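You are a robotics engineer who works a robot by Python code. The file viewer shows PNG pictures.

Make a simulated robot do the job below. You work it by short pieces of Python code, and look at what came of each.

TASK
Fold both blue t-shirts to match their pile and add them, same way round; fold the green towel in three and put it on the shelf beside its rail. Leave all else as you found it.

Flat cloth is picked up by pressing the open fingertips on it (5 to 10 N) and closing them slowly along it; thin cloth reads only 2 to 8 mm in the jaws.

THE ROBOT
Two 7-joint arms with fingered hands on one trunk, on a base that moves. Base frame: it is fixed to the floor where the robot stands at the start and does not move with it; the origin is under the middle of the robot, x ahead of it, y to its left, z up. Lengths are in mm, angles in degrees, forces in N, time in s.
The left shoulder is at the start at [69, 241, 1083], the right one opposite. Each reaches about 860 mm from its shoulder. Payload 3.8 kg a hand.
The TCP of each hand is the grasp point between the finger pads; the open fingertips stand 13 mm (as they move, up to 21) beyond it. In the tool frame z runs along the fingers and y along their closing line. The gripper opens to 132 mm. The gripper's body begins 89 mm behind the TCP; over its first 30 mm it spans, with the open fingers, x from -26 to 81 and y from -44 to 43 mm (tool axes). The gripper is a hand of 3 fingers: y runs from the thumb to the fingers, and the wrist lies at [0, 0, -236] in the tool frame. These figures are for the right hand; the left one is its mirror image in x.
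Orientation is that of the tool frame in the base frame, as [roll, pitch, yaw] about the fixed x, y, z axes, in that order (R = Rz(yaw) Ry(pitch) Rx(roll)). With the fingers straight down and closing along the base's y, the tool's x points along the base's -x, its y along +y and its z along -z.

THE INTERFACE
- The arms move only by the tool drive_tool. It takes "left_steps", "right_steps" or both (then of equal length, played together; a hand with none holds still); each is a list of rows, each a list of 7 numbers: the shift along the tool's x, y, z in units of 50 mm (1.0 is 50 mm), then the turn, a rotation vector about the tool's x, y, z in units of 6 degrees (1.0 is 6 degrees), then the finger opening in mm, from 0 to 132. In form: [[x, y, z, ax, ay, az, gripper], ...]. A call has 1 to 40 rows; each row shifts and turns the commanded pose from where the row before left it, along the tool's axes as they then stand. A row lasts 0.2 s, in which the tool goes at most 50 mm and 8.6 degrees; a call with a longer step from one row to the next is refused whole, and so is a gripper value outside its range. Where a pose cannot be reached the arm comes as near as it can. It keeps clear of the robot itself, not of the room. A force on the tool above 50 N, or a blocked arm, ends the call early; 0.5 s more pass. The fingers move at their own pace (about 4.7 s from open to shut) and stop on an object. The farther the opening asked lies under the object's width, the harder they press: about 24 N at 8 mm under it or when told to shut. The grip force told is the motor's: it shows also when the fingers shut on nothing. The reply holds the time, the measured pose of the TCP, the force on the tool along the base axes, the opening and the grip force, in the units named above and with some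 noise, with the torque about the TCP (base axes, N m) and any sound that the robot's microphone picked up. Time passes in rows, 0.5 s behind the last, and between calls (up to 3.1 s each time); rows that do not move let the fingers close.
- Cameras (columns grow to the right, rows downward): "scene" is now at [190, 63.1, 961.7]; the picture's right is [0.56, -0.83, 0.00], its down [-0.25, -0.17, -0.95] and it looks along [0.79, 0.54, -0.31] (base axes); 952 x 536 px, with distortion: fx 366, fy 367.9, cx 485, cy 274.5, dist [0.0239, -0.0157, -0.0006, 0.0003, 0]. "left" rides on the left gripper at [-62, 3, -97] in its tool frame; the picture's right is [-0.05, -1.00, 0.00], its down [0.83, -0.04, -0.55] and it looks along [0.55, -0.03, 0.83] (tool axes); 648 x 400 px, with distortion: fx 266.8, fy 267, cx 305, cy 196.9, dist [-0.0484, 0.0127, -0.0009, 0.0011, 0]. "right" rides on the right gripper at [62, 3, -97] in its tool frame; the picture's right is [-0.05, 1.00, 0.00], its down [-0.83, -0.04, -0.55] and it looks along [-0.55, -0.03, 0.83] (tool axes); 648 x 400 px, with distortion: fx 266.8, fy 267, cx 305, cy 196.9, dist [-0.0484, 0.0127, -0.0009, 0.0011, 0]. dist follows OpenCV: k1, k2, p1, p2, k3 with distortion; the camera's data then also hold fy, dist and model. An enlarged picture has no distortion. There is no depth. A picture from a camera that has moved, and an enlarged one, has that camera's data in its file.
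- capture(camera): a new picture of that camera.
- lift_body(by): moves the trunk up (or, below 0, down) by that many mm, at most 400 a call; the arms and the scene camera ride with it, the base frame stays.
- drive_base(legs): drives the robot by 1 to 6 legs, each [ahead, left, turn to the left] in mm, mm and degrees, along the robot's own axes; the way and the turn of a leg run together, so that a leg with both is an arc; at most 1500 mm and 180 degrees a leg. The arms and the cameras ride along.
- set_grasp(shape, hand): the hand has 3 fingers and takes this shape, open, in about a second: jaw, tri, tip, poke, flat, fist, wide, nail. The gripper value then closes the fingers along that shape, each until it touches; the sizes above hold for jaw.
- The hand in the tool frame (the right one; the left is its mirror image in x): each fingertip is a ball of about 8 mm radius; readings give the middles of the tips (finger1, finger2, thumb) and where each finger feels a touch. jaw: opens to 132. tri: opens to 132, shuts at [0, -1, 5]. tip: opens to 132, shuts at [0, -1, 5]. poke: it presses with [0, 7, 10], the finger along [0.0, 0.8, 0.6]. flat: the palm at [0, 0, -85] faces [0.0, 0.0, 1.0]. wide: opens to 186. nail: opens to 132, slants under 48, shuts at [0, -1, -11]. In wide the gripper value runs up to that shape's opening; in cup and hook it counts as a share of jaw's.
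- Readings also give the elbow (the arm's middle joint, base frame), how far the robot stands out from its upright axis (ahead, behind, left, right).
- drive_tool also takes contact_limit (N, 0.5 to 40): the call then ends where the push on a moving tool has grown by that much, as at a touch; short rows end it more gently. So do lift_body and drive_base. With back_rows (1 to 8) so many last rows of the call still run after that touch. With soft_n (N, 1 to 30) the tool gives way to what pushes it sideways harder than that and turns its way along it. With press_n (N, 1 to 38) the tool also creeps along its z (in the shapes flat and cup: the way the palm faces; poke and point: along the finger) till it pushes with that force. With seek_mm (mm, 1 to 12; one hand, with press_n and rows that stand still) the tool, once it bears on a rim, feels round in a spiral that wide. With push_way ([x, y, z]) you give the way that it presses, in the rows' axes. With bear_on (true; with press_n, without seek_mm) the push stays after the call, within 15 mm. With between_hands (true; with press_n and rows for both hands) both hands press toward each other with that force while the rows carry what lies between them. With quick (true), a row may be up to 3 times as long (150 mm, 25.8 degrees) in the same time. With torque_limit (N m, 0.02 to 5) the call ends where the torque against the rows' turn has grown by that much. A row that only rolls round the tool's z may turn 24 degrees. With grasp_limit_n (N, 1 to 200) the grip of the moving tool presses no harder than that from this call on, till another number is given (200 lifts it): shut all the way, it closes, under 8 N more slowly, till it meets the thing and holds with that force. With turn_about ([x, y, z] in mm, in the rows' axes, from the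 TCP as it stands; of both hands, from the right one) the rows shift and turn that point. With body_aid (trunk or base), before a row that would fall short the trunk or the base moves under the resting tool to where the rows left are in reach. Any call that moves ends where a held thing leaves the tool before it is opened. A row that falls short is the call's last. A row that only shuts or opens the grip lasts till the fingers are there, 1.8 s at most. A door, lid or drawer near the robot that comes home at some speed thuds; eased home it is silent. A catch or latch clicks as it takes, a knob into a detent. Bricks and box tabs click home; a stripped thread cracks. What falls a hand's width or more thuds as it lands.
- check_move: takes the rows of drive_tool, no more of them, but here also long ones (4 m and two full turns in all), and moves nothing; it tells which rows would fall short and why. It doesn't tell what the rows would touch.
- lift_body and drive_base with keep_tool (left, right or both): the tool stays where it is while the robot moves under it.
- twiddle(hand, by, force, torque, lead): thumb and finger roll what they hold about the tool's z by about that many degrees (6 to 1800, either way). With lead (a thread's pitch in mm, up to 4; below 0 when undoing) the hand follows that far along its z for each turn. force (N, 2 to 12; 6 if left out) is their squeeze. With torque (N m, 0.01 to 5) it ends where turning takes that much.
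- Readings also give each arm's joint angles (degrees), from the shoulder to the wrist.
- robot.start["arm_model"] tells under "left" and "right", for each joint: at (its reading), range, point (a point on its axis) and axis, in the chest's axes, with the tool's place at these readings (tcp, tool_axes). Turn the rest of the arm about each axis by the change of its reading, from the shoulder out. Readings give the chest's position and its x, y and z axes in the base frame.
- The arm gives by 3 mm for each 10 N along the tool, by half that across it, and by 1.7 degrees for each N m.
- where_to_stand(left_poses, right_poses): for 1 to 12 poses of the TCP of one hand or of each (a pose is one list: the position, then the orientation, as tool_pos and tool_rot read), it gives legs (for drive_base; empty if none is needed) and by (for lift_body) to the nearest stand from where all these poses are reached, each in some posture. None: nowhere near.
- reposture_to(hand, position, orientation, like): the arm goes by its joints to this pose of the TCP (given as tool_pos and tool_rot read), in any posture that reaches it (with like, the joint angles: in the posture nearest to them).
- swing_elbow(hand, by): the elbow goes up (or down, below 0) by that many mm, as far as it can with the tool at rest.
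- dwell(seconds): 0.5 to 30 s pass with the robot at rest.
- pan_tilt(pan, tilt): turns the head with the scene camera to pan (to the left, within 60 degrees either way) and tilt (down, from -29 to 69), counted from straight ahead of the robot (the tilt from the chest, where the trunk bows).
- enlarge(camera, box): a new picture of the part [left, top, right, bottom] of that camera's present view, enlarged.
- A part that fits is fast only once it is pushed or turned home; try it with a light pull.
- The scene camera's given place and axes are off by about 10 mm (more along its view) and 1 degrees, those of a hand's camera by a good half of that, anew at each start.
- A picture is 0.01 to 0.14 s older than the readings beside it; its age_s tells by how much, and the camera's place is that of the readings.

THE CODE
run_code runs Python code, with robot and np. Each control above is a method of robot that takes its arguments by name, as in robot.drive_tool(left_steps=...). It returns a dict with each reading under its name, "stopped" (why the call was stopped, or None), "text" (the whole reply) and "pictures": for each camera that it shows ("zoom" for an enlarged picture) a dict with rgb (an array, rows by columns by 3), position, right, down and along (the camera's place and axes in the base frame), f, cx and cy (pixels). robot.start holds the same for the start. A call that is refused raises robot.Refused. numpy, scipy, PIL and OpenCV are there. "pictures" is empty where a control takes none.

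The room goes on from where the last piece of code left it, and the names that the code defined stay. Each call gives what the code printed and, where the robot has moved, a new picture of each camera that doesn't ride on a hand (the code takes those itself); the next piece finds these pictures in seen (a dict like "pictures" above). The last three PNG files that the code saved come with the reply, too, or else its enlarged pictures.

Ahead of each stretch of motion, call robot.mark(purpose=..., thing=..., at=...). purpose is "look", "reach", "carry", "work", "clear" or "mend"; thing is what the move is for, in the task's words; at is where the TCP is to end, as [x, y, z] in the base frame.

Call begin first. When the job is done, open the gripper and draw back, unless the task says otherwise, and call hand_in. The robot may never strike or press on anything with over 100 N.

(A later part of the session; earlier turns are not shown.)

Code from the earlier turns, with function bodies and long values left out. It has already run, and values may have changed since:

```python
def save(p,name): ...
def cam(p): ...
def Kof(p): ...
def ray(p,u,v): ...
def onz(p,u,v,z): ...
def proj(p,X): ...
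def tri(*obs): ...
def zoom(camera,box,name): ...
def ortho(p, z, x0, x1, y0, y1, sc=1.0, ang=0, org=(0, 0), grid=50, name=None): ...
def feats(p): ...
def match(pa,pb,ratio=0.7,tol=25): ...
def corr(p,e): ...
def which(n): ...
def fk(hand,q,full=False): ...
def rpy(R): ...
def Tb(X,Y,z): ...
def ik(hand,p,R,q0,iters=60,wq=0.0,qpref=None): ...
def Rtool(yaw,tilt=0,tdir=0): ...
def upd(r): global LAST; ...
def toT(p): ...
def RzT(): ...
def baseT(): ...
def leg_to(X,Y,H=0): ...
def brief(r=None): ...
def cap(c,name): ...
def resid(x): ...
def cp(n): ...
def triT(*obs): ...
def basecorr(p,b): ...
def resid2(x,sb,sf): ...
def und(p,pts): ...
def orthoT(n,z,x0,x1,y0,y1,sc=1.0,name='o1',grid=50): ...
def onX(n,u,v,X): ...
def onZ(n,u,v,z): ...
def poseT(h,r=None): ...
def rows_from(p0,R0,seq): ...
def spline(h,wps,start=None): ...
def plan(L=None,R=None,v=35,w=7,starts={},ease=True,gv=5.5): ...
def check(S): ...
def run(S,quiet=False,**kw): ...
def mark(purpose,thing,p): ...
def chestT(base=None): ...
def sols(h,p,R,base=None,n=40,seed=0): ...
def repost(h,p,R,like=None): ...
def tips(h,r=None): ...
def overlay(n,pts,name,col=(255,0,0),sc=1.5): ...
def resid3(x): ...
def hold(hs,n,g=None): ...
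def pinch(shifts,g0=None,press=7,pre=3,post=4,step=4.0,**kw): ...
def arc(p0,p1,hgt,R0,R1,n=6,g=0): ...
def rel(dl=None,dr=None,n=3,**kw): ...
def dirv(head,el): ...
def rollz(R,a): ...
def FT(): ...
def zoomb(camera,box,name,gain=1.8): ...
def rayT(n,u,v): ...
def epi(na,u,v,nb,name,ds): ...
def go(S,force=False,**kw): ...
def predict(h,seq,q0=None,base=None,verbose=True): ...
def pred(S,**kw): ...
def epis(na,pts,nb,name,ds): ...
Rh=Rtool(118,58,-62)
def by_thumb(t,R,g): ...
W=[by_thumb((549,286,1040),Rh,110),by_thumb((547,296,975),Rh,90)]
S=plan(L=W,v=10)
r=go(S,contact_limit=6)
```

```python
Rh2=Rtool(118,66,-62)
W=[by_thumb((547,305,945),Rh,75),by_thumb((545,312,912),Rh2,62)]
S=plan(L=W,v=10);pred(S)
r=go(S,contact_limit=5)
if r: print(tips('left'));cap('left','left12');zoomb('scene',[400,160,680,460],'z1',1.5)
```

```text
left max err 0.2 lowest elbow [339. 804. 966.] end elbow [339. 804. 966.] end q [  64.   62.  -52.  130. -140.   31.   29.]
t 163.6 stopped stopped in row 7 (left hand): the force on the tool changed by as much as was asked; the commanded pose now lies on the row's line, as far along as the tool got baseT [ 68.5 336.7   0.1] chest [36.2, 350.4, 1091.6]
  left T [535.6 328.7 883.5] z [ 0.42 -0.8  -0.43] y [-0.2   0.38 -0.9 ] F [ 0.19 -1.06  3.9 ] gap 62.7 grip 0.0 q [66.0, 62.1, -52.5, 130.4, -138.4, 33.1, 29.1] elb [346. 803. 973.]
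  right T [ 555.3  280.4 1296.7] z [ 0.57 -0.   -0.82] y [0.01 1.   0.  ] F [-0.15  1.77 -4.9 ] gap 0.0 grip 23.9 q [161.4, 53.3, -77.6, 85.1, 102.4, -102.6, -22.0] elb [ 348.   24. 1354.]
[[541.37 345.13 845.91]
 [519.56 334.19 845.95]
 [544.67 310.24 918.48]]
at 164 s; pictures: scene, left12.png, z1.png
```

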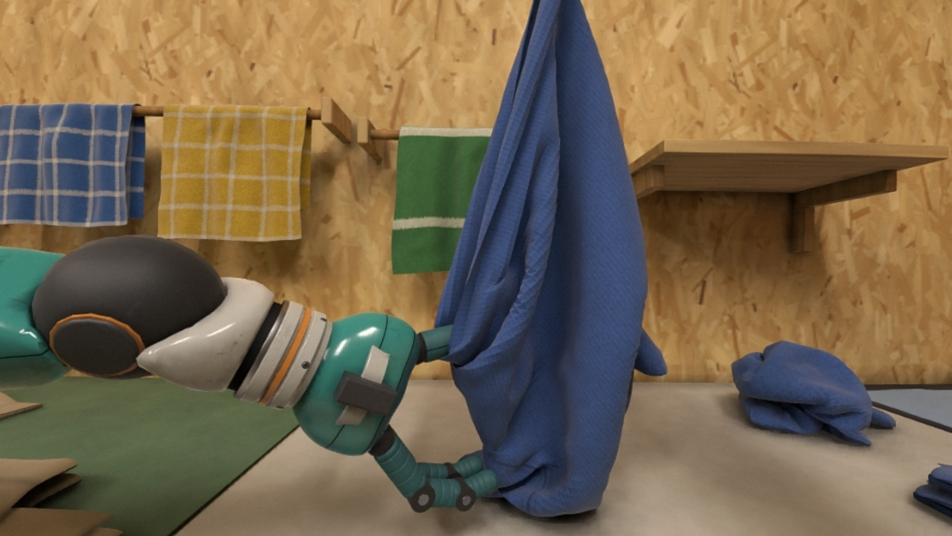

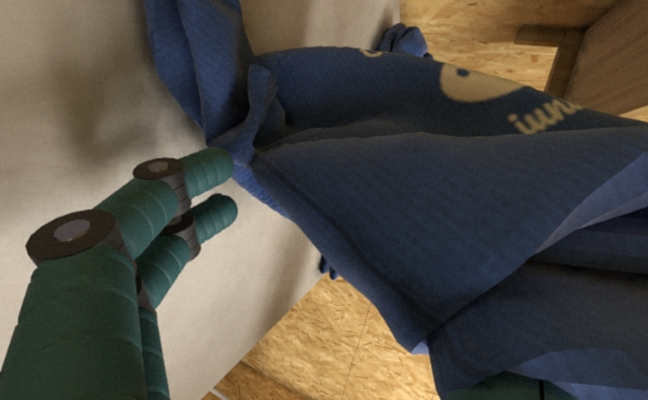

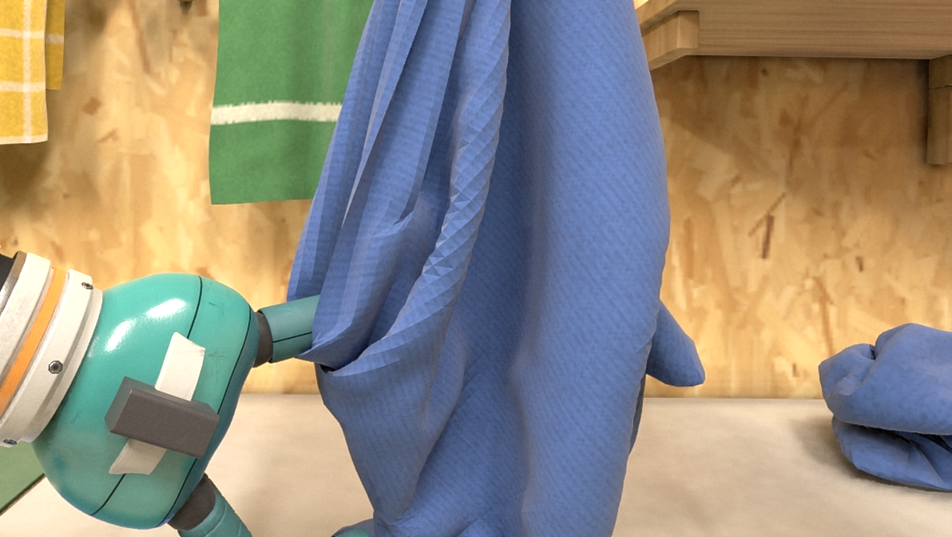

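```python
Rh3=Rtool(115,70,-65)
W=[by_thumb((545,312,960),Rh2,62),by_thumb((540,335,972),Rh3,70),by_thumb((534,356,968),Rh3,75)]
S=plan(L=W,v=14);pred(S)
r=go(S)
if r: print(tips('left'));cap('left','left12');zoomb('scene',[380,220,620,460],'z1',1.5)
```

```text
left max err 0.3 lowest elbow [346. 803. 976.] end elbow [ 311.  848. 1034.] end q [  66.   77.  -52.  134. -126.   18.   23.]
t 166.1 stopped None baseT [ 68.5 336.7   0.1] chest [36.3, 350.8, 1090.8]
  left T [524.6 375.2 925.1] z [ 0.4  -0.85 -0.34] y [-0.14  0.31 -0.94] F [ 0.2  -0.04  0.8 ] gap 74.9 grip 0.0 q [65.6, 76.9, -51.6, 134.1, -127.2, 17.6, 23.4] elb [ 310.  849. 1032.]
  right T [ 555.1  280.9 1297.8] z [ 0.57 -0.01 -0.82] y [ 0.01  1.   -0.  ] F [ 0.    1.53 -1.5 ] gap 0.0 grip 23.2 q [161.7, 53.2, -77.6, 84.7, 102.5, -102.9, -22.2] elb [ 348.   26. 1354.]
[[530.45 390.52 880.83]
 [508.88 379.75 881.8 ]
 [532.69 357.35 968.32]]
at 167 s; pictures: scene, left12.png, z1.png
```

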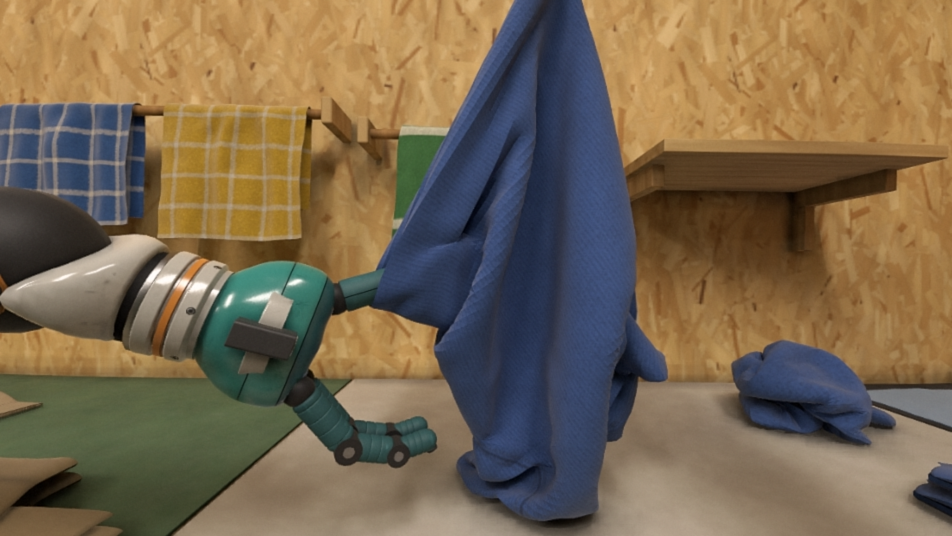

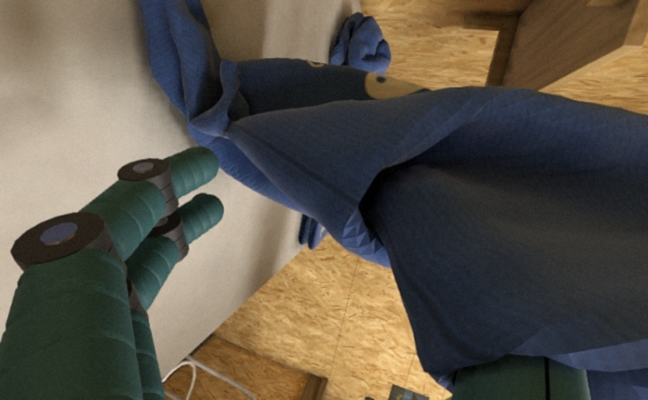

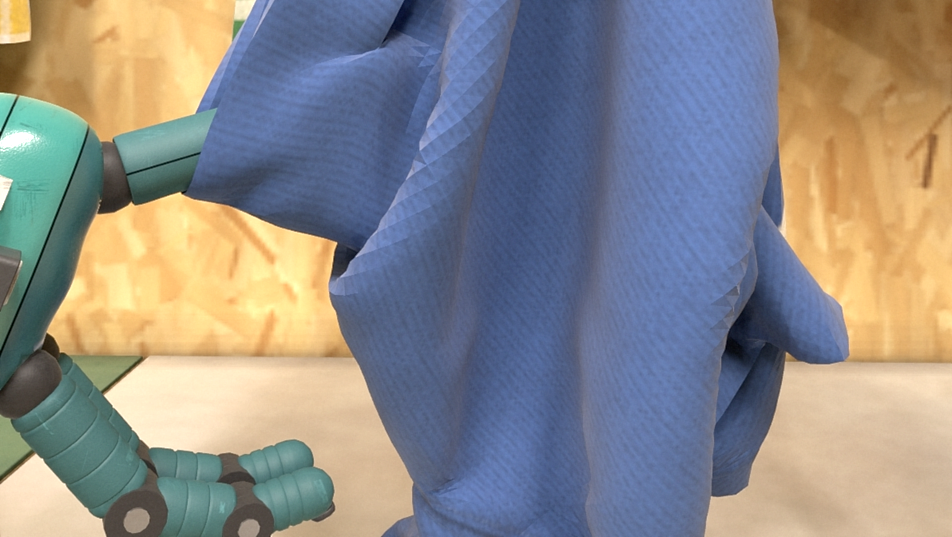

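```python
W=[by_thumb((535,352,992),Rtool(115,76,-65),70)]
S=plan(L=W,v=10);pred(S)
r=go(S)
if r: print(tips('left'));cap('left','left12');zoomb('scene',[360,220,560,380],'z1',1.5)
```

```text
left max err 0.2 lowest elbow [ 309.  846. 1018.] end elbow [ 309.  846. 1018.] end q [  63.   75.  -47.  134. -130.   15.   25.]
t 168.4 stopped None baseT [ 68.5 336.7   0.1] chest [36.3, 350.7, 1090.8]
  left T [529.4 365.6 949.6] z [ 0.41 -0.88 -0.24] y [-0.11  0.22 -0.97] F [-0.35  0.28 -0.8 ] gap 69.4 grip 0.2 q [62.5, 74.4, -46.8, 133.7, -129.8, 15.3, 25.0] elb [ 309.  846. 1016.]
  right T [ 555.1  280.6 1298.1] z [ 0.57 -0.   -0.82] y [0.01 1.   0.  ] F [-0.1   1.04 -0.6 ] gap 0.0 grip 23.9 q [161.7, 53.2, -77.6, 84.7, 102.5, -102.9, -22.2] elb [ 348.   26. 1354.]
[[538.22 376.07 907.8 ]
 [516.18 365.38 906.57]
 [534.91 351.63 991.52]]
at 169 s; pictures: scene, left12.png, z1.png
```

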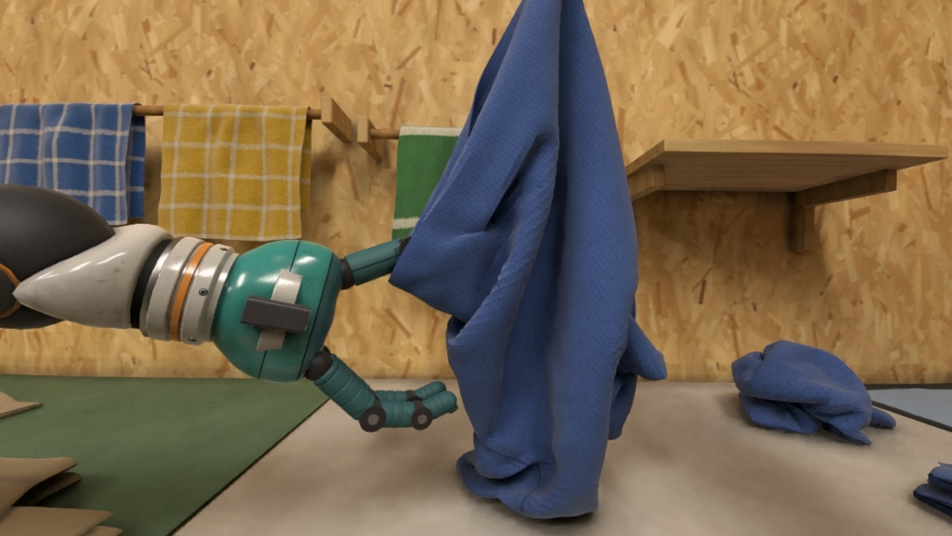

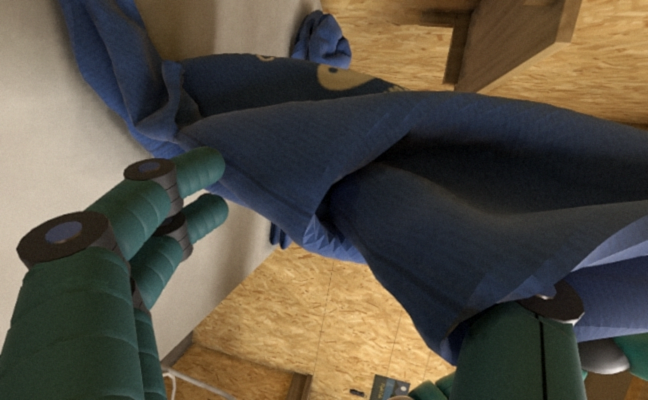

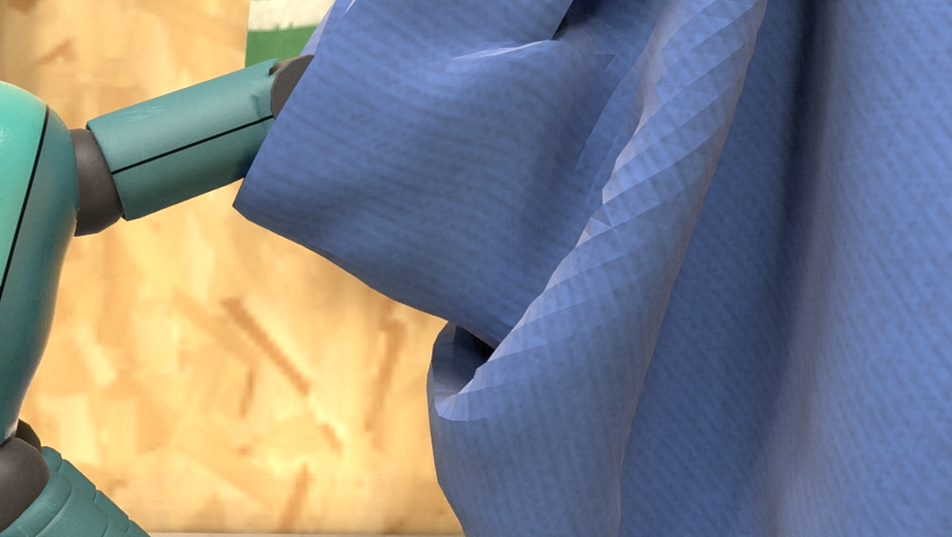

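```python
zoomb('left',[400,180,648,400],'z2',2.4);zoomb('scene',[400,20,600,280],'z1',1.5);cap('right','right13');
```

```text
at 170 s; pictures: z2.png, z1.png, right13.png
```

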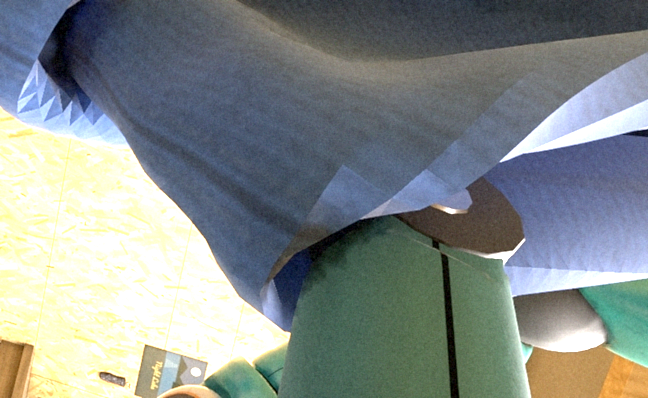

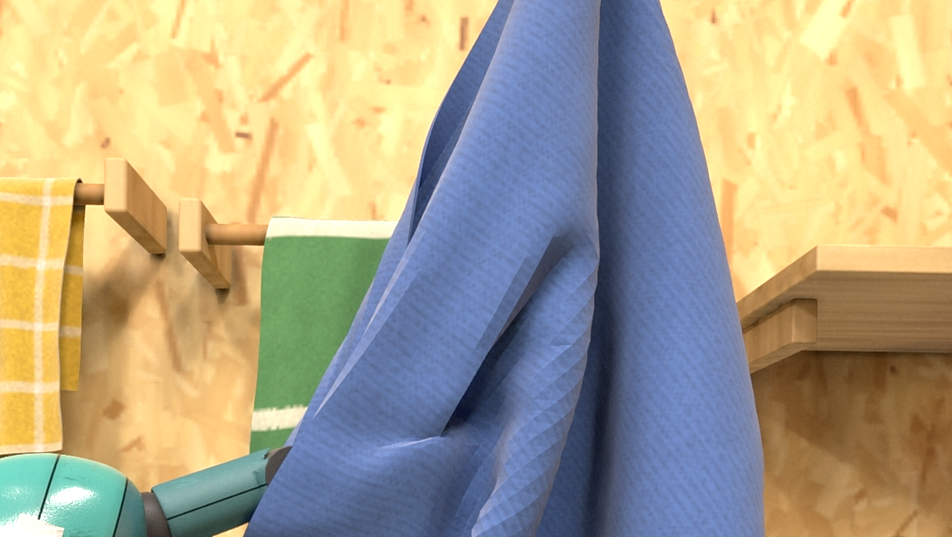

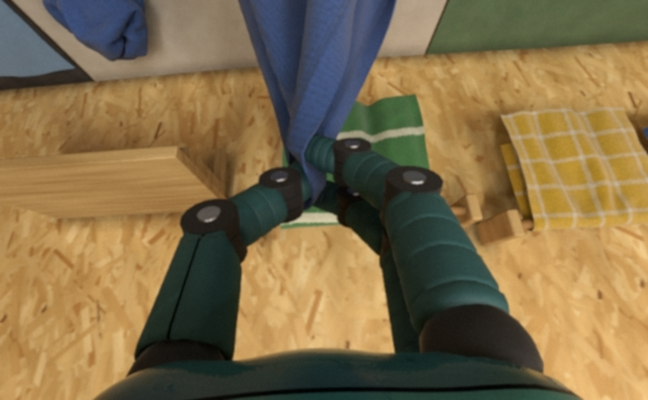

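```python
Bp=poseT('right')[0]
def onarc(a,d,X=533): return np.array([X,Bp[1]+d*np.sin(np.radians(a)),Bp[2]-d*np.cos(np.radians(a))])
W=[by_thumb(onarc(15,348),Rtool(108,58,-72),70),by_thumb(onarc(24,352),Rtool(105,52,-75),70),by_thumb(onarc(34,352),Rtool(102,48,-78),70)]
S=plan(L=W,v=16);pred(S)
r=go(S)
if r: print(tips('left'));cap('left','left12');zoomb('scene',[200,150,480,380],'z1',1.5)
```

```text
left max err 0.2 lowest elbow [ 314.  847. 1038.] end elbow [ 259.  870. 1160.] end q [ 93.  99. -65. 121. -45.  46. -48.]
t 172.6 stopped None baseT [ 68.5 336.7   0.1] chest [36.2, 350.4, 1091.5]
  left T [526.  510.  976.9] z [ 0.15 -0.73 -0.67] y [-0.13  0.65 -0.74] F [-0.2  -0.98  0.5 ] gap 68.9 grip 0.0 q [91.0, 98.9, -63.0, 120.4, -45.4, 46.6, -48.9] elb [ 258.  870. 1159.]
  right T [ 555.3  280.9 1297.5] z [ 0.57 -0.   -0.82] y [0.01 1.   0.  ] F [ 0.22  2.61 -2.1 ] gap 0.0 grip 23.4 q [161.5, 53.3, -77.6, 84.9, 102.5, -102.7, -22.1] elb [ 348.   26. 1355.]
[[ 533.41  536.64  942.69]
 [ 509.36  531.98  941.31]
 [ 532.23  478.63 1006.11]]
at 173 s; pictures: scene, left12.png, z1.png
```

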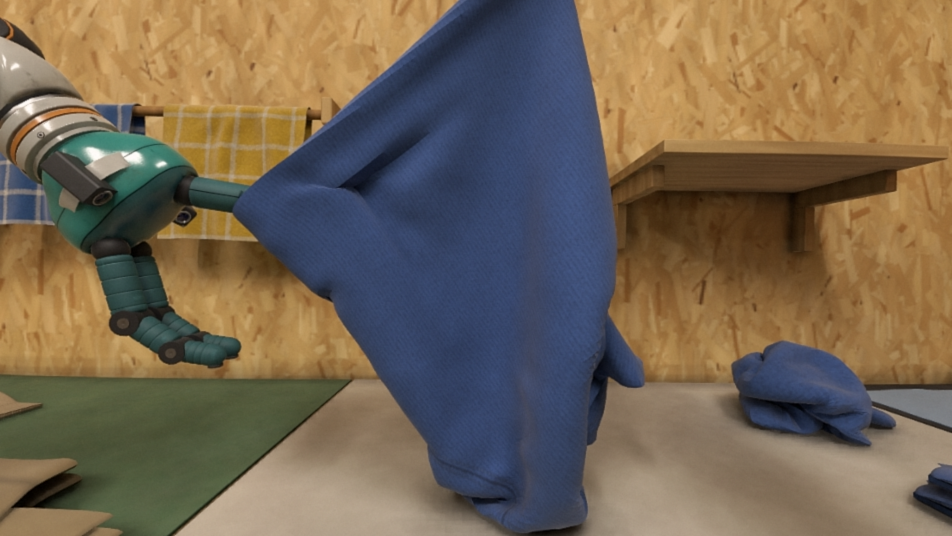

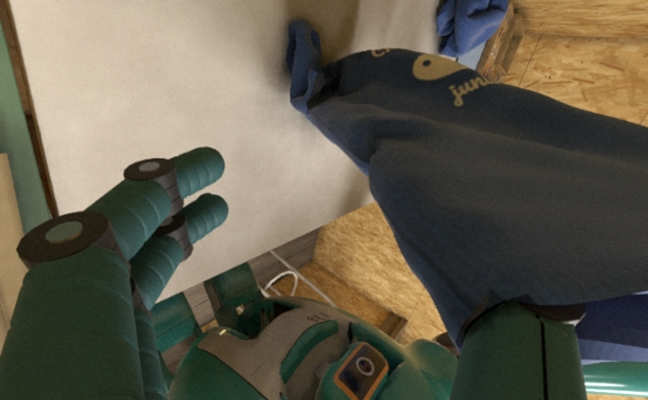

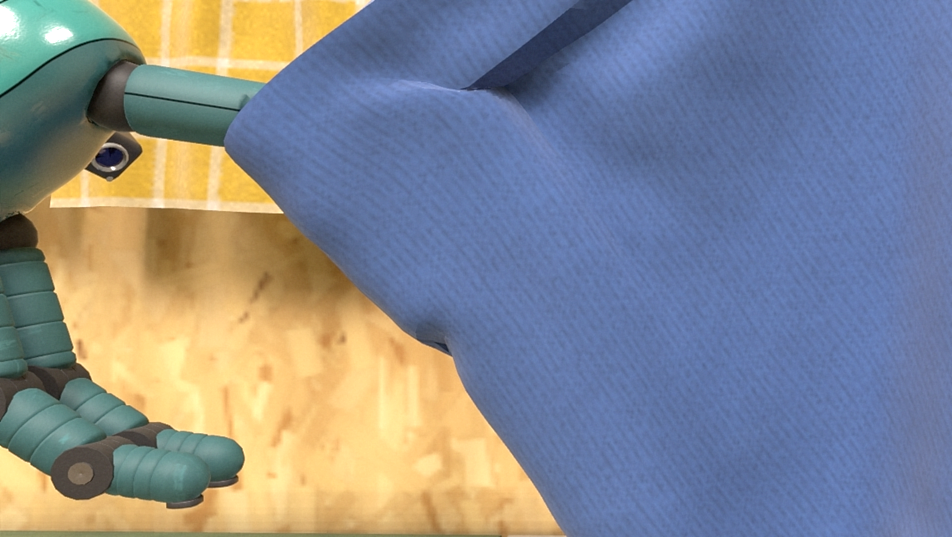

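```python
pr,Rr=poseT('right');B2=np.array([545,230,1280.]);Bp=B2
W=[by_thumb(onarc(47,344),Rtool(100,55,-80),80),by_thumb(onarc(62,332),Rtool(98,65,-82),90)]
Bp=(pr+B2)/2;W[0]=by_thumb(onarc(47,344),Rtool(100,55,-80),80)
S=plan(L=W,R=[(Bp,Rr,0),(B2,Rr,0)],v=16);pred(S);Bp=B2
r=go(S)
if r: print(tips('left'));cap('left','left12');zoomb('scene',[100,40,400,280],'z1',1.5)
```

```text
left max err 0.1 lowest elbow [ 253.  872. 1161.] end elbow [ 223.  877. 1176.] end q [ 88. 106. -58. 109. -14.  57. -74.]
right max err 0.1 lowest elbow [ 338.  -27. 1339.] end elbow [ 338.  -27. 1339.] end q [ 160.   63.  -77.   95.  103. -102.  -22.]
t 178.3 stopped None baseT [ 68.5 336.7   0.1] chest [36.2, 350.5, 1091.5]
  left T [ 529.5  549.  1077.1] z [ 0.12 -0.89 -0.43] y [-0.06  0.43 -0.9 ] F [ 0.29 -3.12  0.4 ] gap 90.5 grip 0.1 q [86.8, 105.4, -56.0, 109.1, -15.0, 57.4, -73.1] elb [ 225.  877. 1175.]
  right T [ 544.4  230.2 1280.1] z [ 0.57 -0.   -0.82] y [0.01 1.   0.  ] F [-0.07  4.2  -1.6 ] gap 0.0 grip 24.2 q [159.0, 62.9, -75.7, 95.1, 103.0, -102.8, -21.5] elb [ 340.  -27. 1338.]
[[ 538.83  568.81 1027.22]
 [ 515.04  565.69 1027.35]
 [ 534.06  522.27 1126.22]]
at 179 s; pictures: scene, left12.png, z1.png
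```

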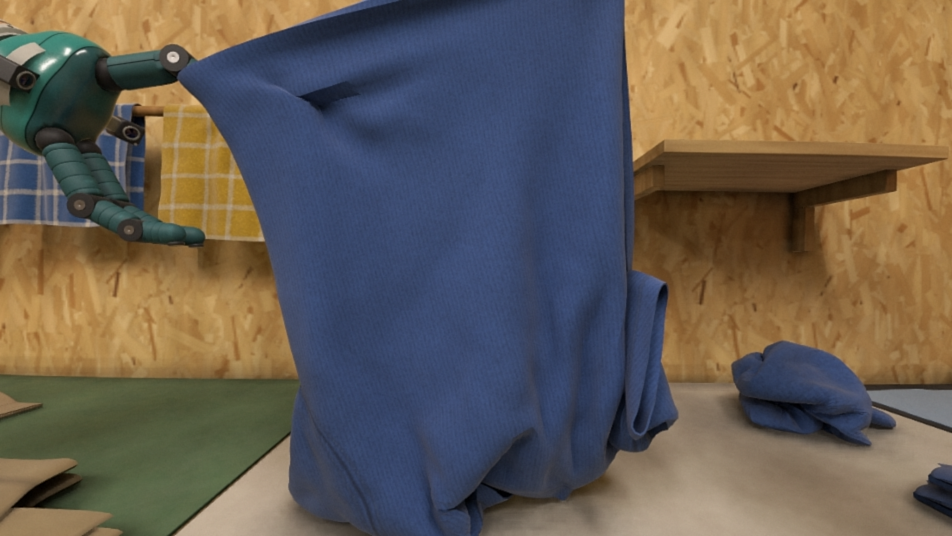

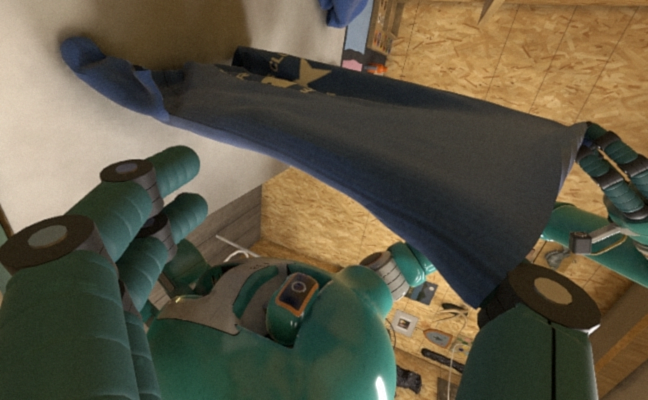

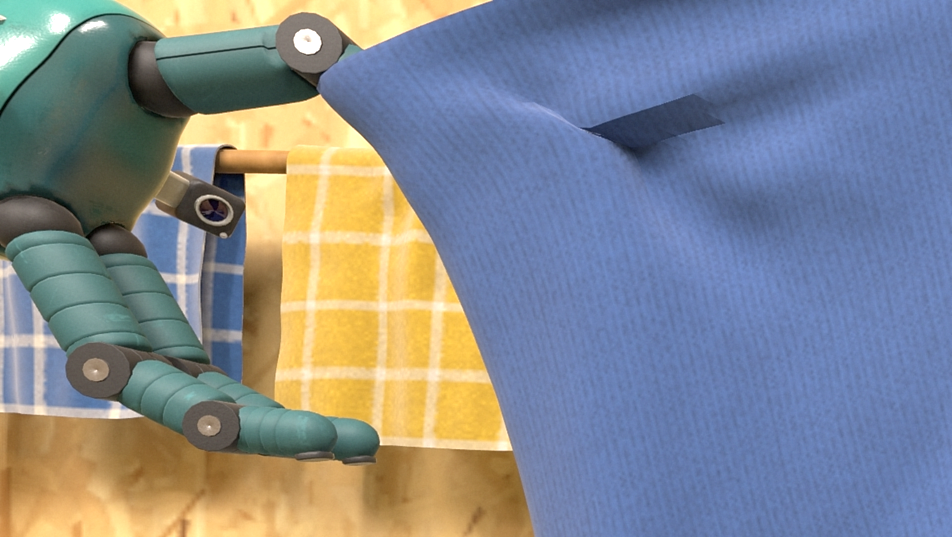

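```python
Rt=Rtool(98,30,-82)
W=[by_thumb(onarc(62,342),Rtool(98,45,-82),80),by_thumb(onarc(62,356),Rt,70)]
S=plan(L=W,v=8,w=4);pred(S)
r=go(S,contact_limit=8)
if r: print(tips('left'));cap('left','left12');zoomb('scene',[100,10,400,250],'z1',1.5)
```

```text
left max err 0.2 lowest elbow [ 226.  877. 1176.] end elbow [ 282.  855. 1184.] end q [107.  95. -52. 103. -50.  88. -39.]
t 185.4 stopped None baseT [ 68.5 336.7   0.1] chest [36.3, 350.4, 1091.3]
  left T [ 527.4  584.7 1095.2] z [ 0.07 -0.5  -0.86] y [-0.12  0.85 -0.5 ] F [ 0.41 -4.06  1.2 ] gap 71.8 grip 0.0 q [109.5, 95.3, -55.7, 103.0, -49.7, 87.0, -39.8] elb [ 278.  855. 1188.]
  right T [ 544.4  229.9 1280.4] z [ 0.57 -0.   -0.82] y [0.01 1.   0.  ] F [ 0.07  4.88 -2.  ] gap 0.0 grip 23.6 q [159.1, 62.8, -75.7, 95.0, 103.1, -102.9, -21.6] elb [ 340.  -27. 1338.]
[[ 534.56  620.08 1069.76]
 [ 511.18  616.88 1070.38]
 [ 533.48  542.52 1115.24]]
at 186 s; pictures: scene, left12.png, z1.png
```

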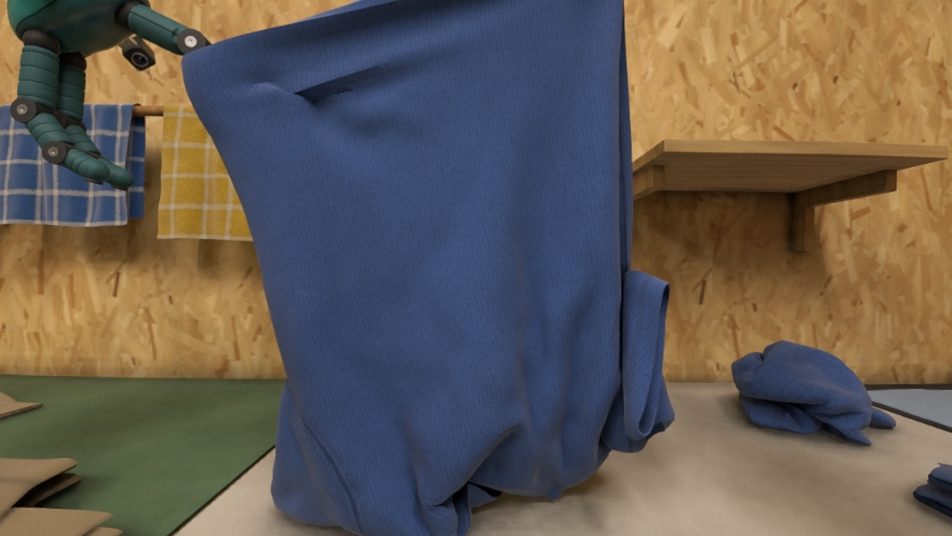

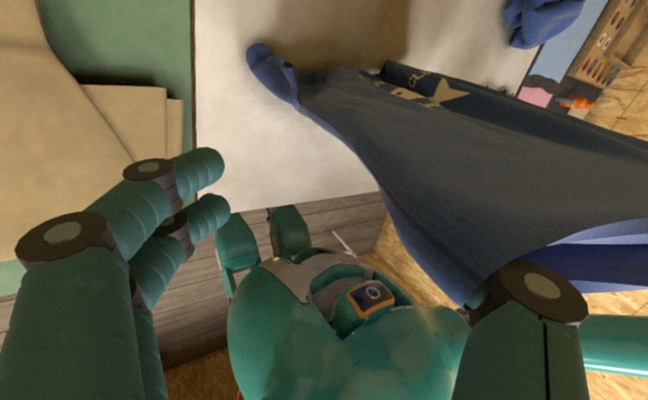

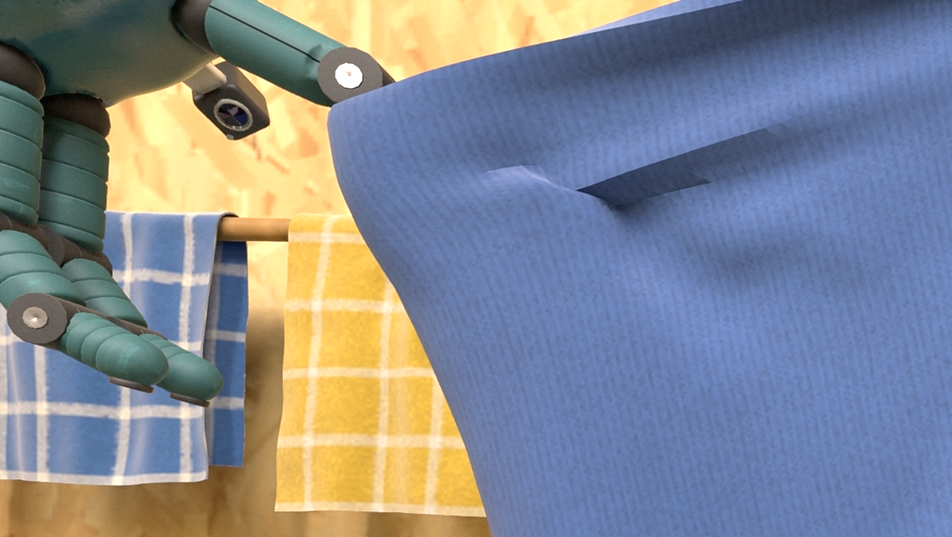

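```python
for k in range(2):
    r=rel(9*np.array([0,0.88,-0.47]),None,n=3)
    F=np.linalg.norm(r['right_force']);print(F)
    if F>10 or F<3: break
print(tips('left'));cap('left','left12');zoomb('scene',[100,10,400,250],'z1',1.5);cap('right','right13');
```

```text
t 186.7 stopped None baseT [ 68.5 336.7   0.1] chest [36.2, 350.5, 1091.4]
  left T [ 527.   591.6 1090.7] z [ 0.07 -0.5  -0.86] y [-0.12  0.85 -0.51] F [-0.17 -5.37  1.7 ] gap 70.2 grip 0.0 q [108.4, 96.3, -55.7, 103.1, -49.4, 86.7, -41.2] elb [ 273.  858. 1187.]
  right T [ 544.1  230.6 1280.2] z [ 0.57 -0.   -0.82] y [0. 1. 0.] F [ 0.13  6.71 -2.7 ] gap 0.0 grip 24.4 q [159.1, 62.8, -75.7, 95.1, 103.1, -102.8, -21.6] elb [ 341.  -26. 1338.]
7.231182475916369
t 187.9 stopped None baseT [ 68.5 336.7   0.1] chest [36.3, 350.5, 1091.4]
  left T [ 527.5  598.8 1086.6] z [ 0.07 -0.5  -0.86] y [-0.12  0.85 -0.51] F [ 0.28 -7.2   2.4 ] gap 70.2 grip 0.2 q [107.5, 97.2, -55.8, 102.8, -49.2, 86.5, -42.7] elb [ 269.  860. 1186.]
  right T [ 544.1  231.7 1279.8] z [ 0.57  0.   -0.82] y [0. 1. 0.] F [-0.05  8.37 -3.4 ] gap 0.0 grip 24.1 q [159.1, 62.8, -75.7, 95.1, 103.2, -102.8, -21.5] elb [ 341.  -26. 1338.]
9.038252043398655
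[[ 534.13  634.48 1060.51]
 [ 511.31  630.9  1061.7 ]
 [ 533.11  558.11 1105.58]]
at 188 s; pictures: scene, left12.png, z1.png, right13.png
```

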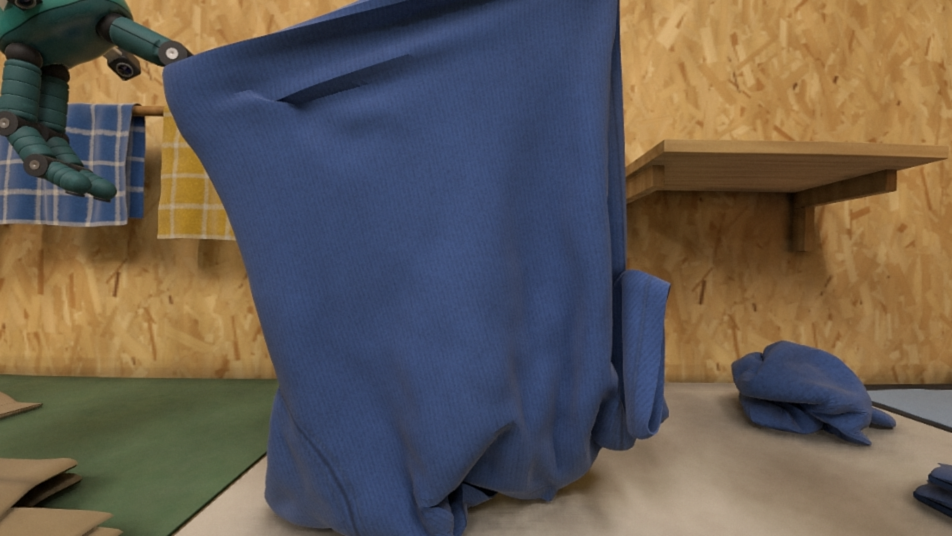

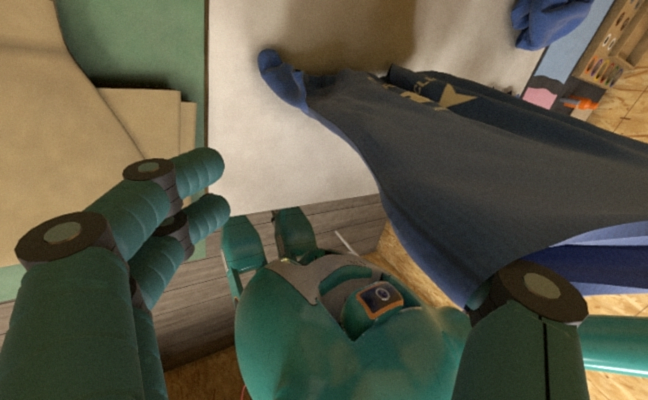

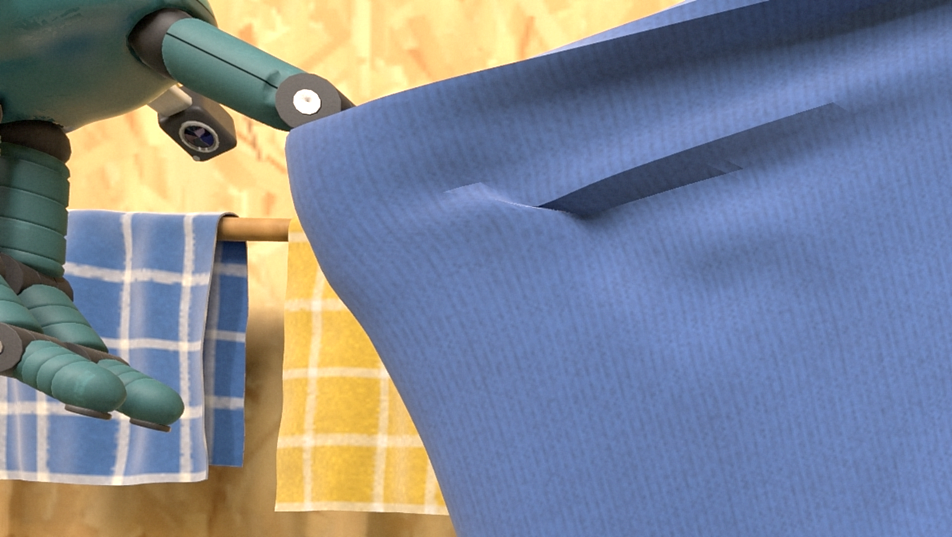

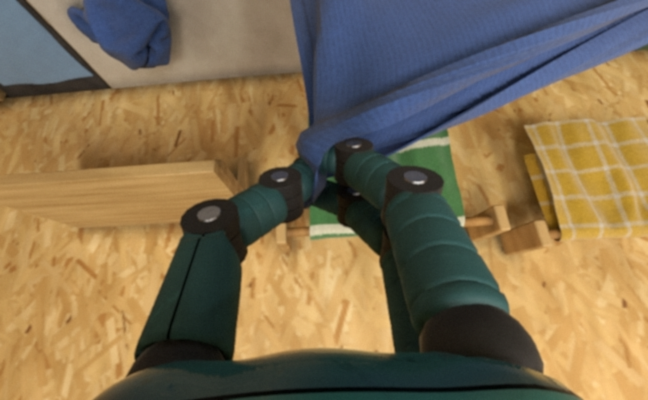

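```python
p,R=poseT('left');t0=tips('left')[2];u=(t0-poseT('right')[0]);u/=np.linalg.norm(u)
t1=t0-u*20
seq=[by_thumb(t0-u*10,R,70),by_thumb(t0-u*18,R,70)]+[by_thumb(t1,R,g) for g in np.arange(65,11,-5)]
last=by_thumb(t1,R,8)[0];seq+=[(last,R,0)]+[(last-R[:,1]*6,R,0)]*4
r=go({'left':seq})
if r: print(r['left_fingertips']);cap('left','left12');zoomb('scene',[100,10,400,250],'z1',1.5)
```

```text
t 192.3 stopped None baseT [ 68.5 336.7   0.1] chest [36.2, 350.5, 1091.4]
  left T [ 533.   550.8 1114.4] z [ 0.07 -0.5  -0.86] y [-0.12  0.85 -0.5 ] F [-0.24 -1.69  0.2 ] gap 0.0 grip 21.1 q [112.8, 89.6, -54.0, 101.9, -51.5, 88.4, -33.1] elb [ 306.  840. 1190.]
  right T [ 544.4  229.7 1280.6] z [ 0.57 -0.   -0.82] y [ 0.01  1.   -0.  ] F [ 0.4   2.98 -1.2 ] gap 0.0 grip 23.6 q [159.1, 62.8, -75.7, 94.9, 103.0, -103.0, -21.7] elb [ 340.  -26. 1338.]
[[-12.2, 1.7, 6.2], [12.2, 3.1, 6.8], [0.1, -9.8, 6.4]]
at 193 s; pictures: scene, left12.png, z1.png
```

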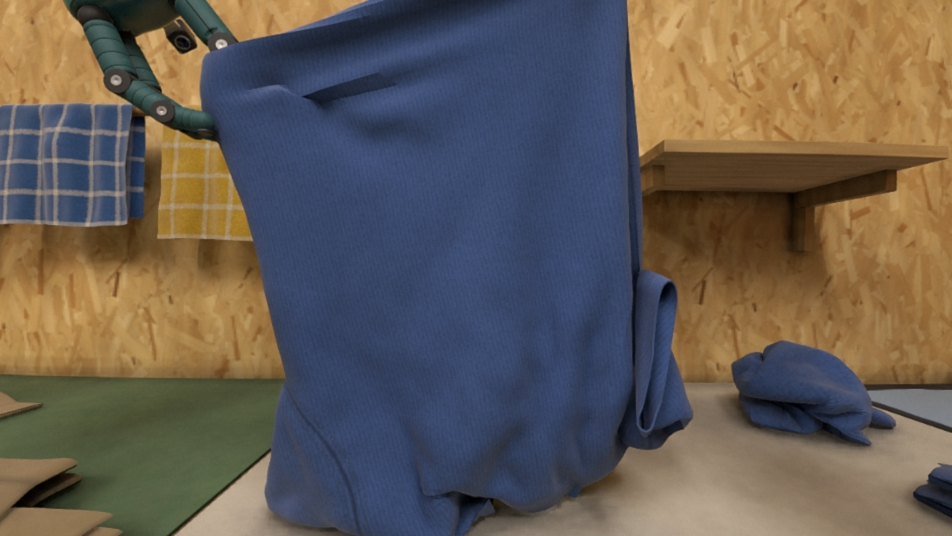

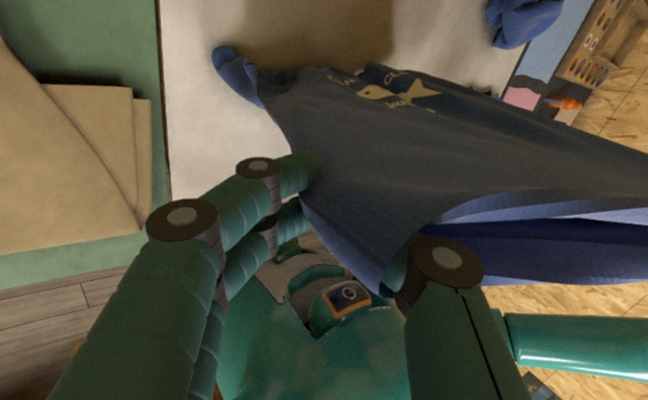

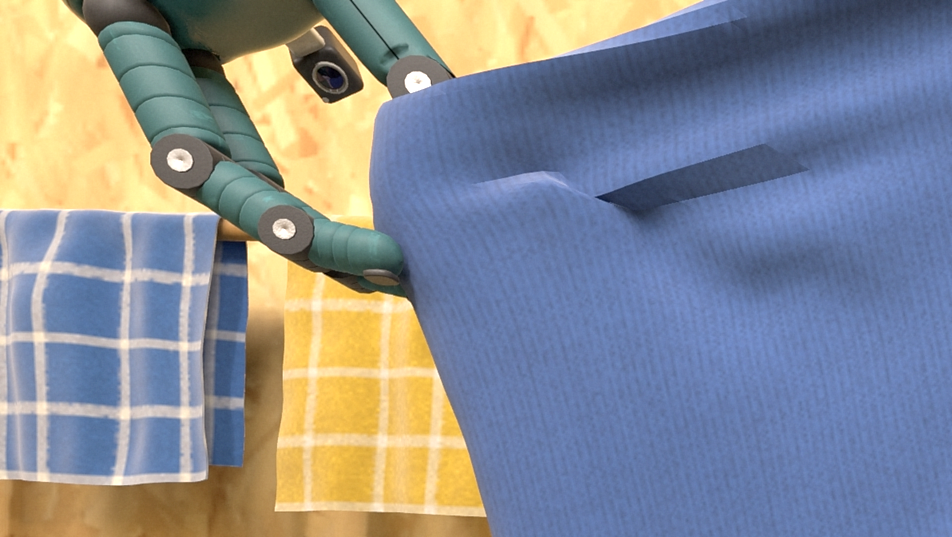

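```python
RL=Rtool(90,25,-25);RR=Rtool(90,30,10)
S=plan(L=[((520,530,1200),Rtool(94,27,-55),0),((505,505,1268),RL,0)],R=[((525,195,1305),Rtool(90,33,5),0),((505,158,1330),RR,0)],v=22);pred(S)
print([round(float(np.linalg.norm(a[0]-b[0]))) for a,b in zip(S['left'],S['right'])])
mark('mend','blue t-shirt, to spread it again',(505,505,1268))
r=go(S)
if r: cap('left','left12');cap('right','right13')
```

```text
left max err 0.3 lowest elbow [ 308.  838. 1194.] end elbow [ 347.  758. 1281.] end q [143.  72. -53.  96. -68. 111. -23.]
right max err 0.3 lowest elbow [ 309.  -69. 1333.] end elbow [ 309.  -69. 1333.] end q [ 162.   72.  -72.   88.  112. -111.  -31.]
[360, 356, 354, 352, 351, 351, 351, 352, 352]
t 195.4 stopped None baseT [ 68.5 336.7   0.1] chest [36.3, 350.5, 1091.8]
  left T [ 504.2  505.2 1268.5] z [ 0.38 -0.18 -0.91] y [ 0.03  0.98 -0.18] F [-0.02 -1.63 -0.2 ] gap 0.0 grip 23.8 q [146.1, 73.7, -58.5, 96.2, -65.8, 109.1, -24.0] elb [ 337.  761. 1289.]
  right T [ 505.7  157.6 1329.8] z [ 0.49  0.09 -0.87] y [-0.02  1.    0.09] F [-0.06  2.26 -0.7 ] gap 0.0 grip 23.6 q [162.6, 71.8, -72.5, 88.5, 111.7, -110.6, -30.8] elb [ 307.  -70. 1334.]
at 196 s; pictures: scene, left12.png, right13.png
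```

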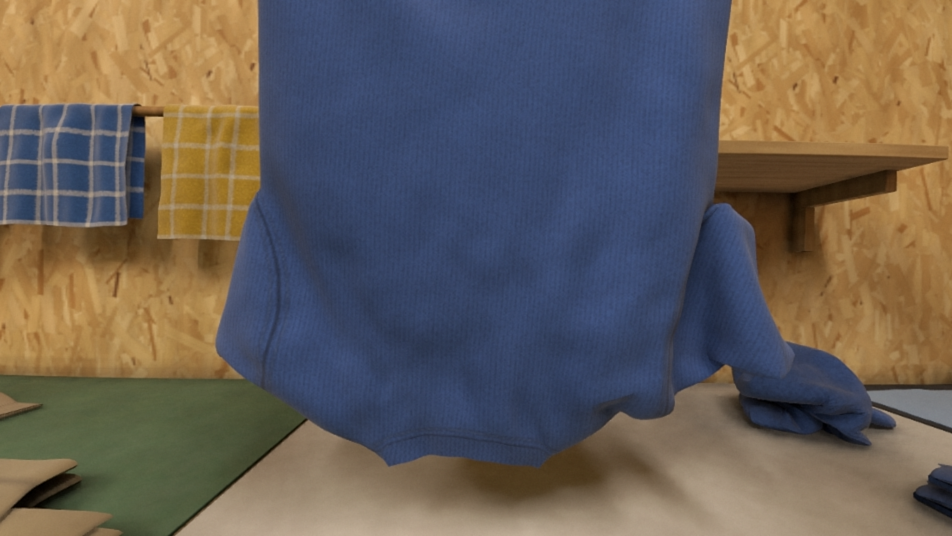

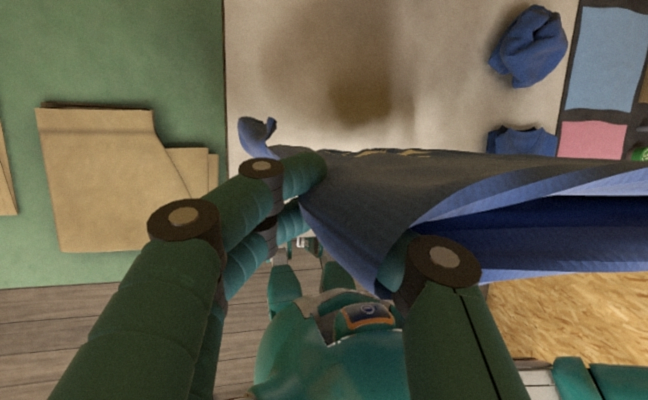

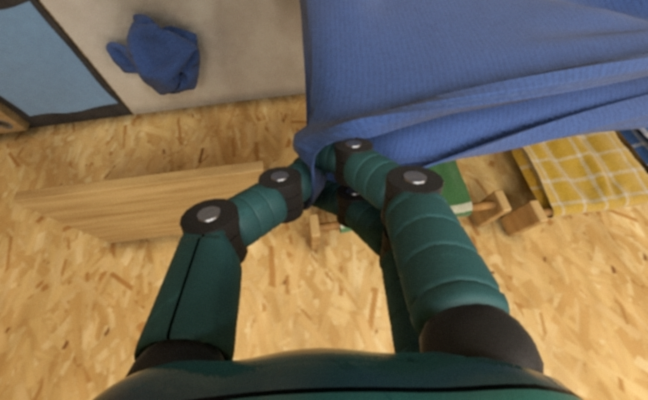

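```python
zoomb('left',[215,95,335,185],'z2',1.8);zoomb('scene',[190,170,400,420],'z1',1.4);zoomb('scene',[590,180,820,440],'z3',1.4);
print(triT(('left12',240,128),('z1',300,390)))
for uv in ((240,122),(272,122),(255,150),(275,148)): print(uv,onZ('left12',*uv,950),onZ('left12',*uv,1000))
```

```text
(array([544., 552., 939.]), [6.3, 6.3])
(240, 122) [556.  546.6 950. ] [ 552.7  544.5 1000. ]
(272, 122) [557.5 498.  950. ] [ 554.   501.6 1000. ]
(255, 150) [514.2 524.5 950. ] [ 515.7  525.  1000. ]
(275, 148) [517.8 493.3 950. ] [ 518.9  497.4 1000. ]
at 201 s; pictures: z2.png, z1.png, z3.png
```

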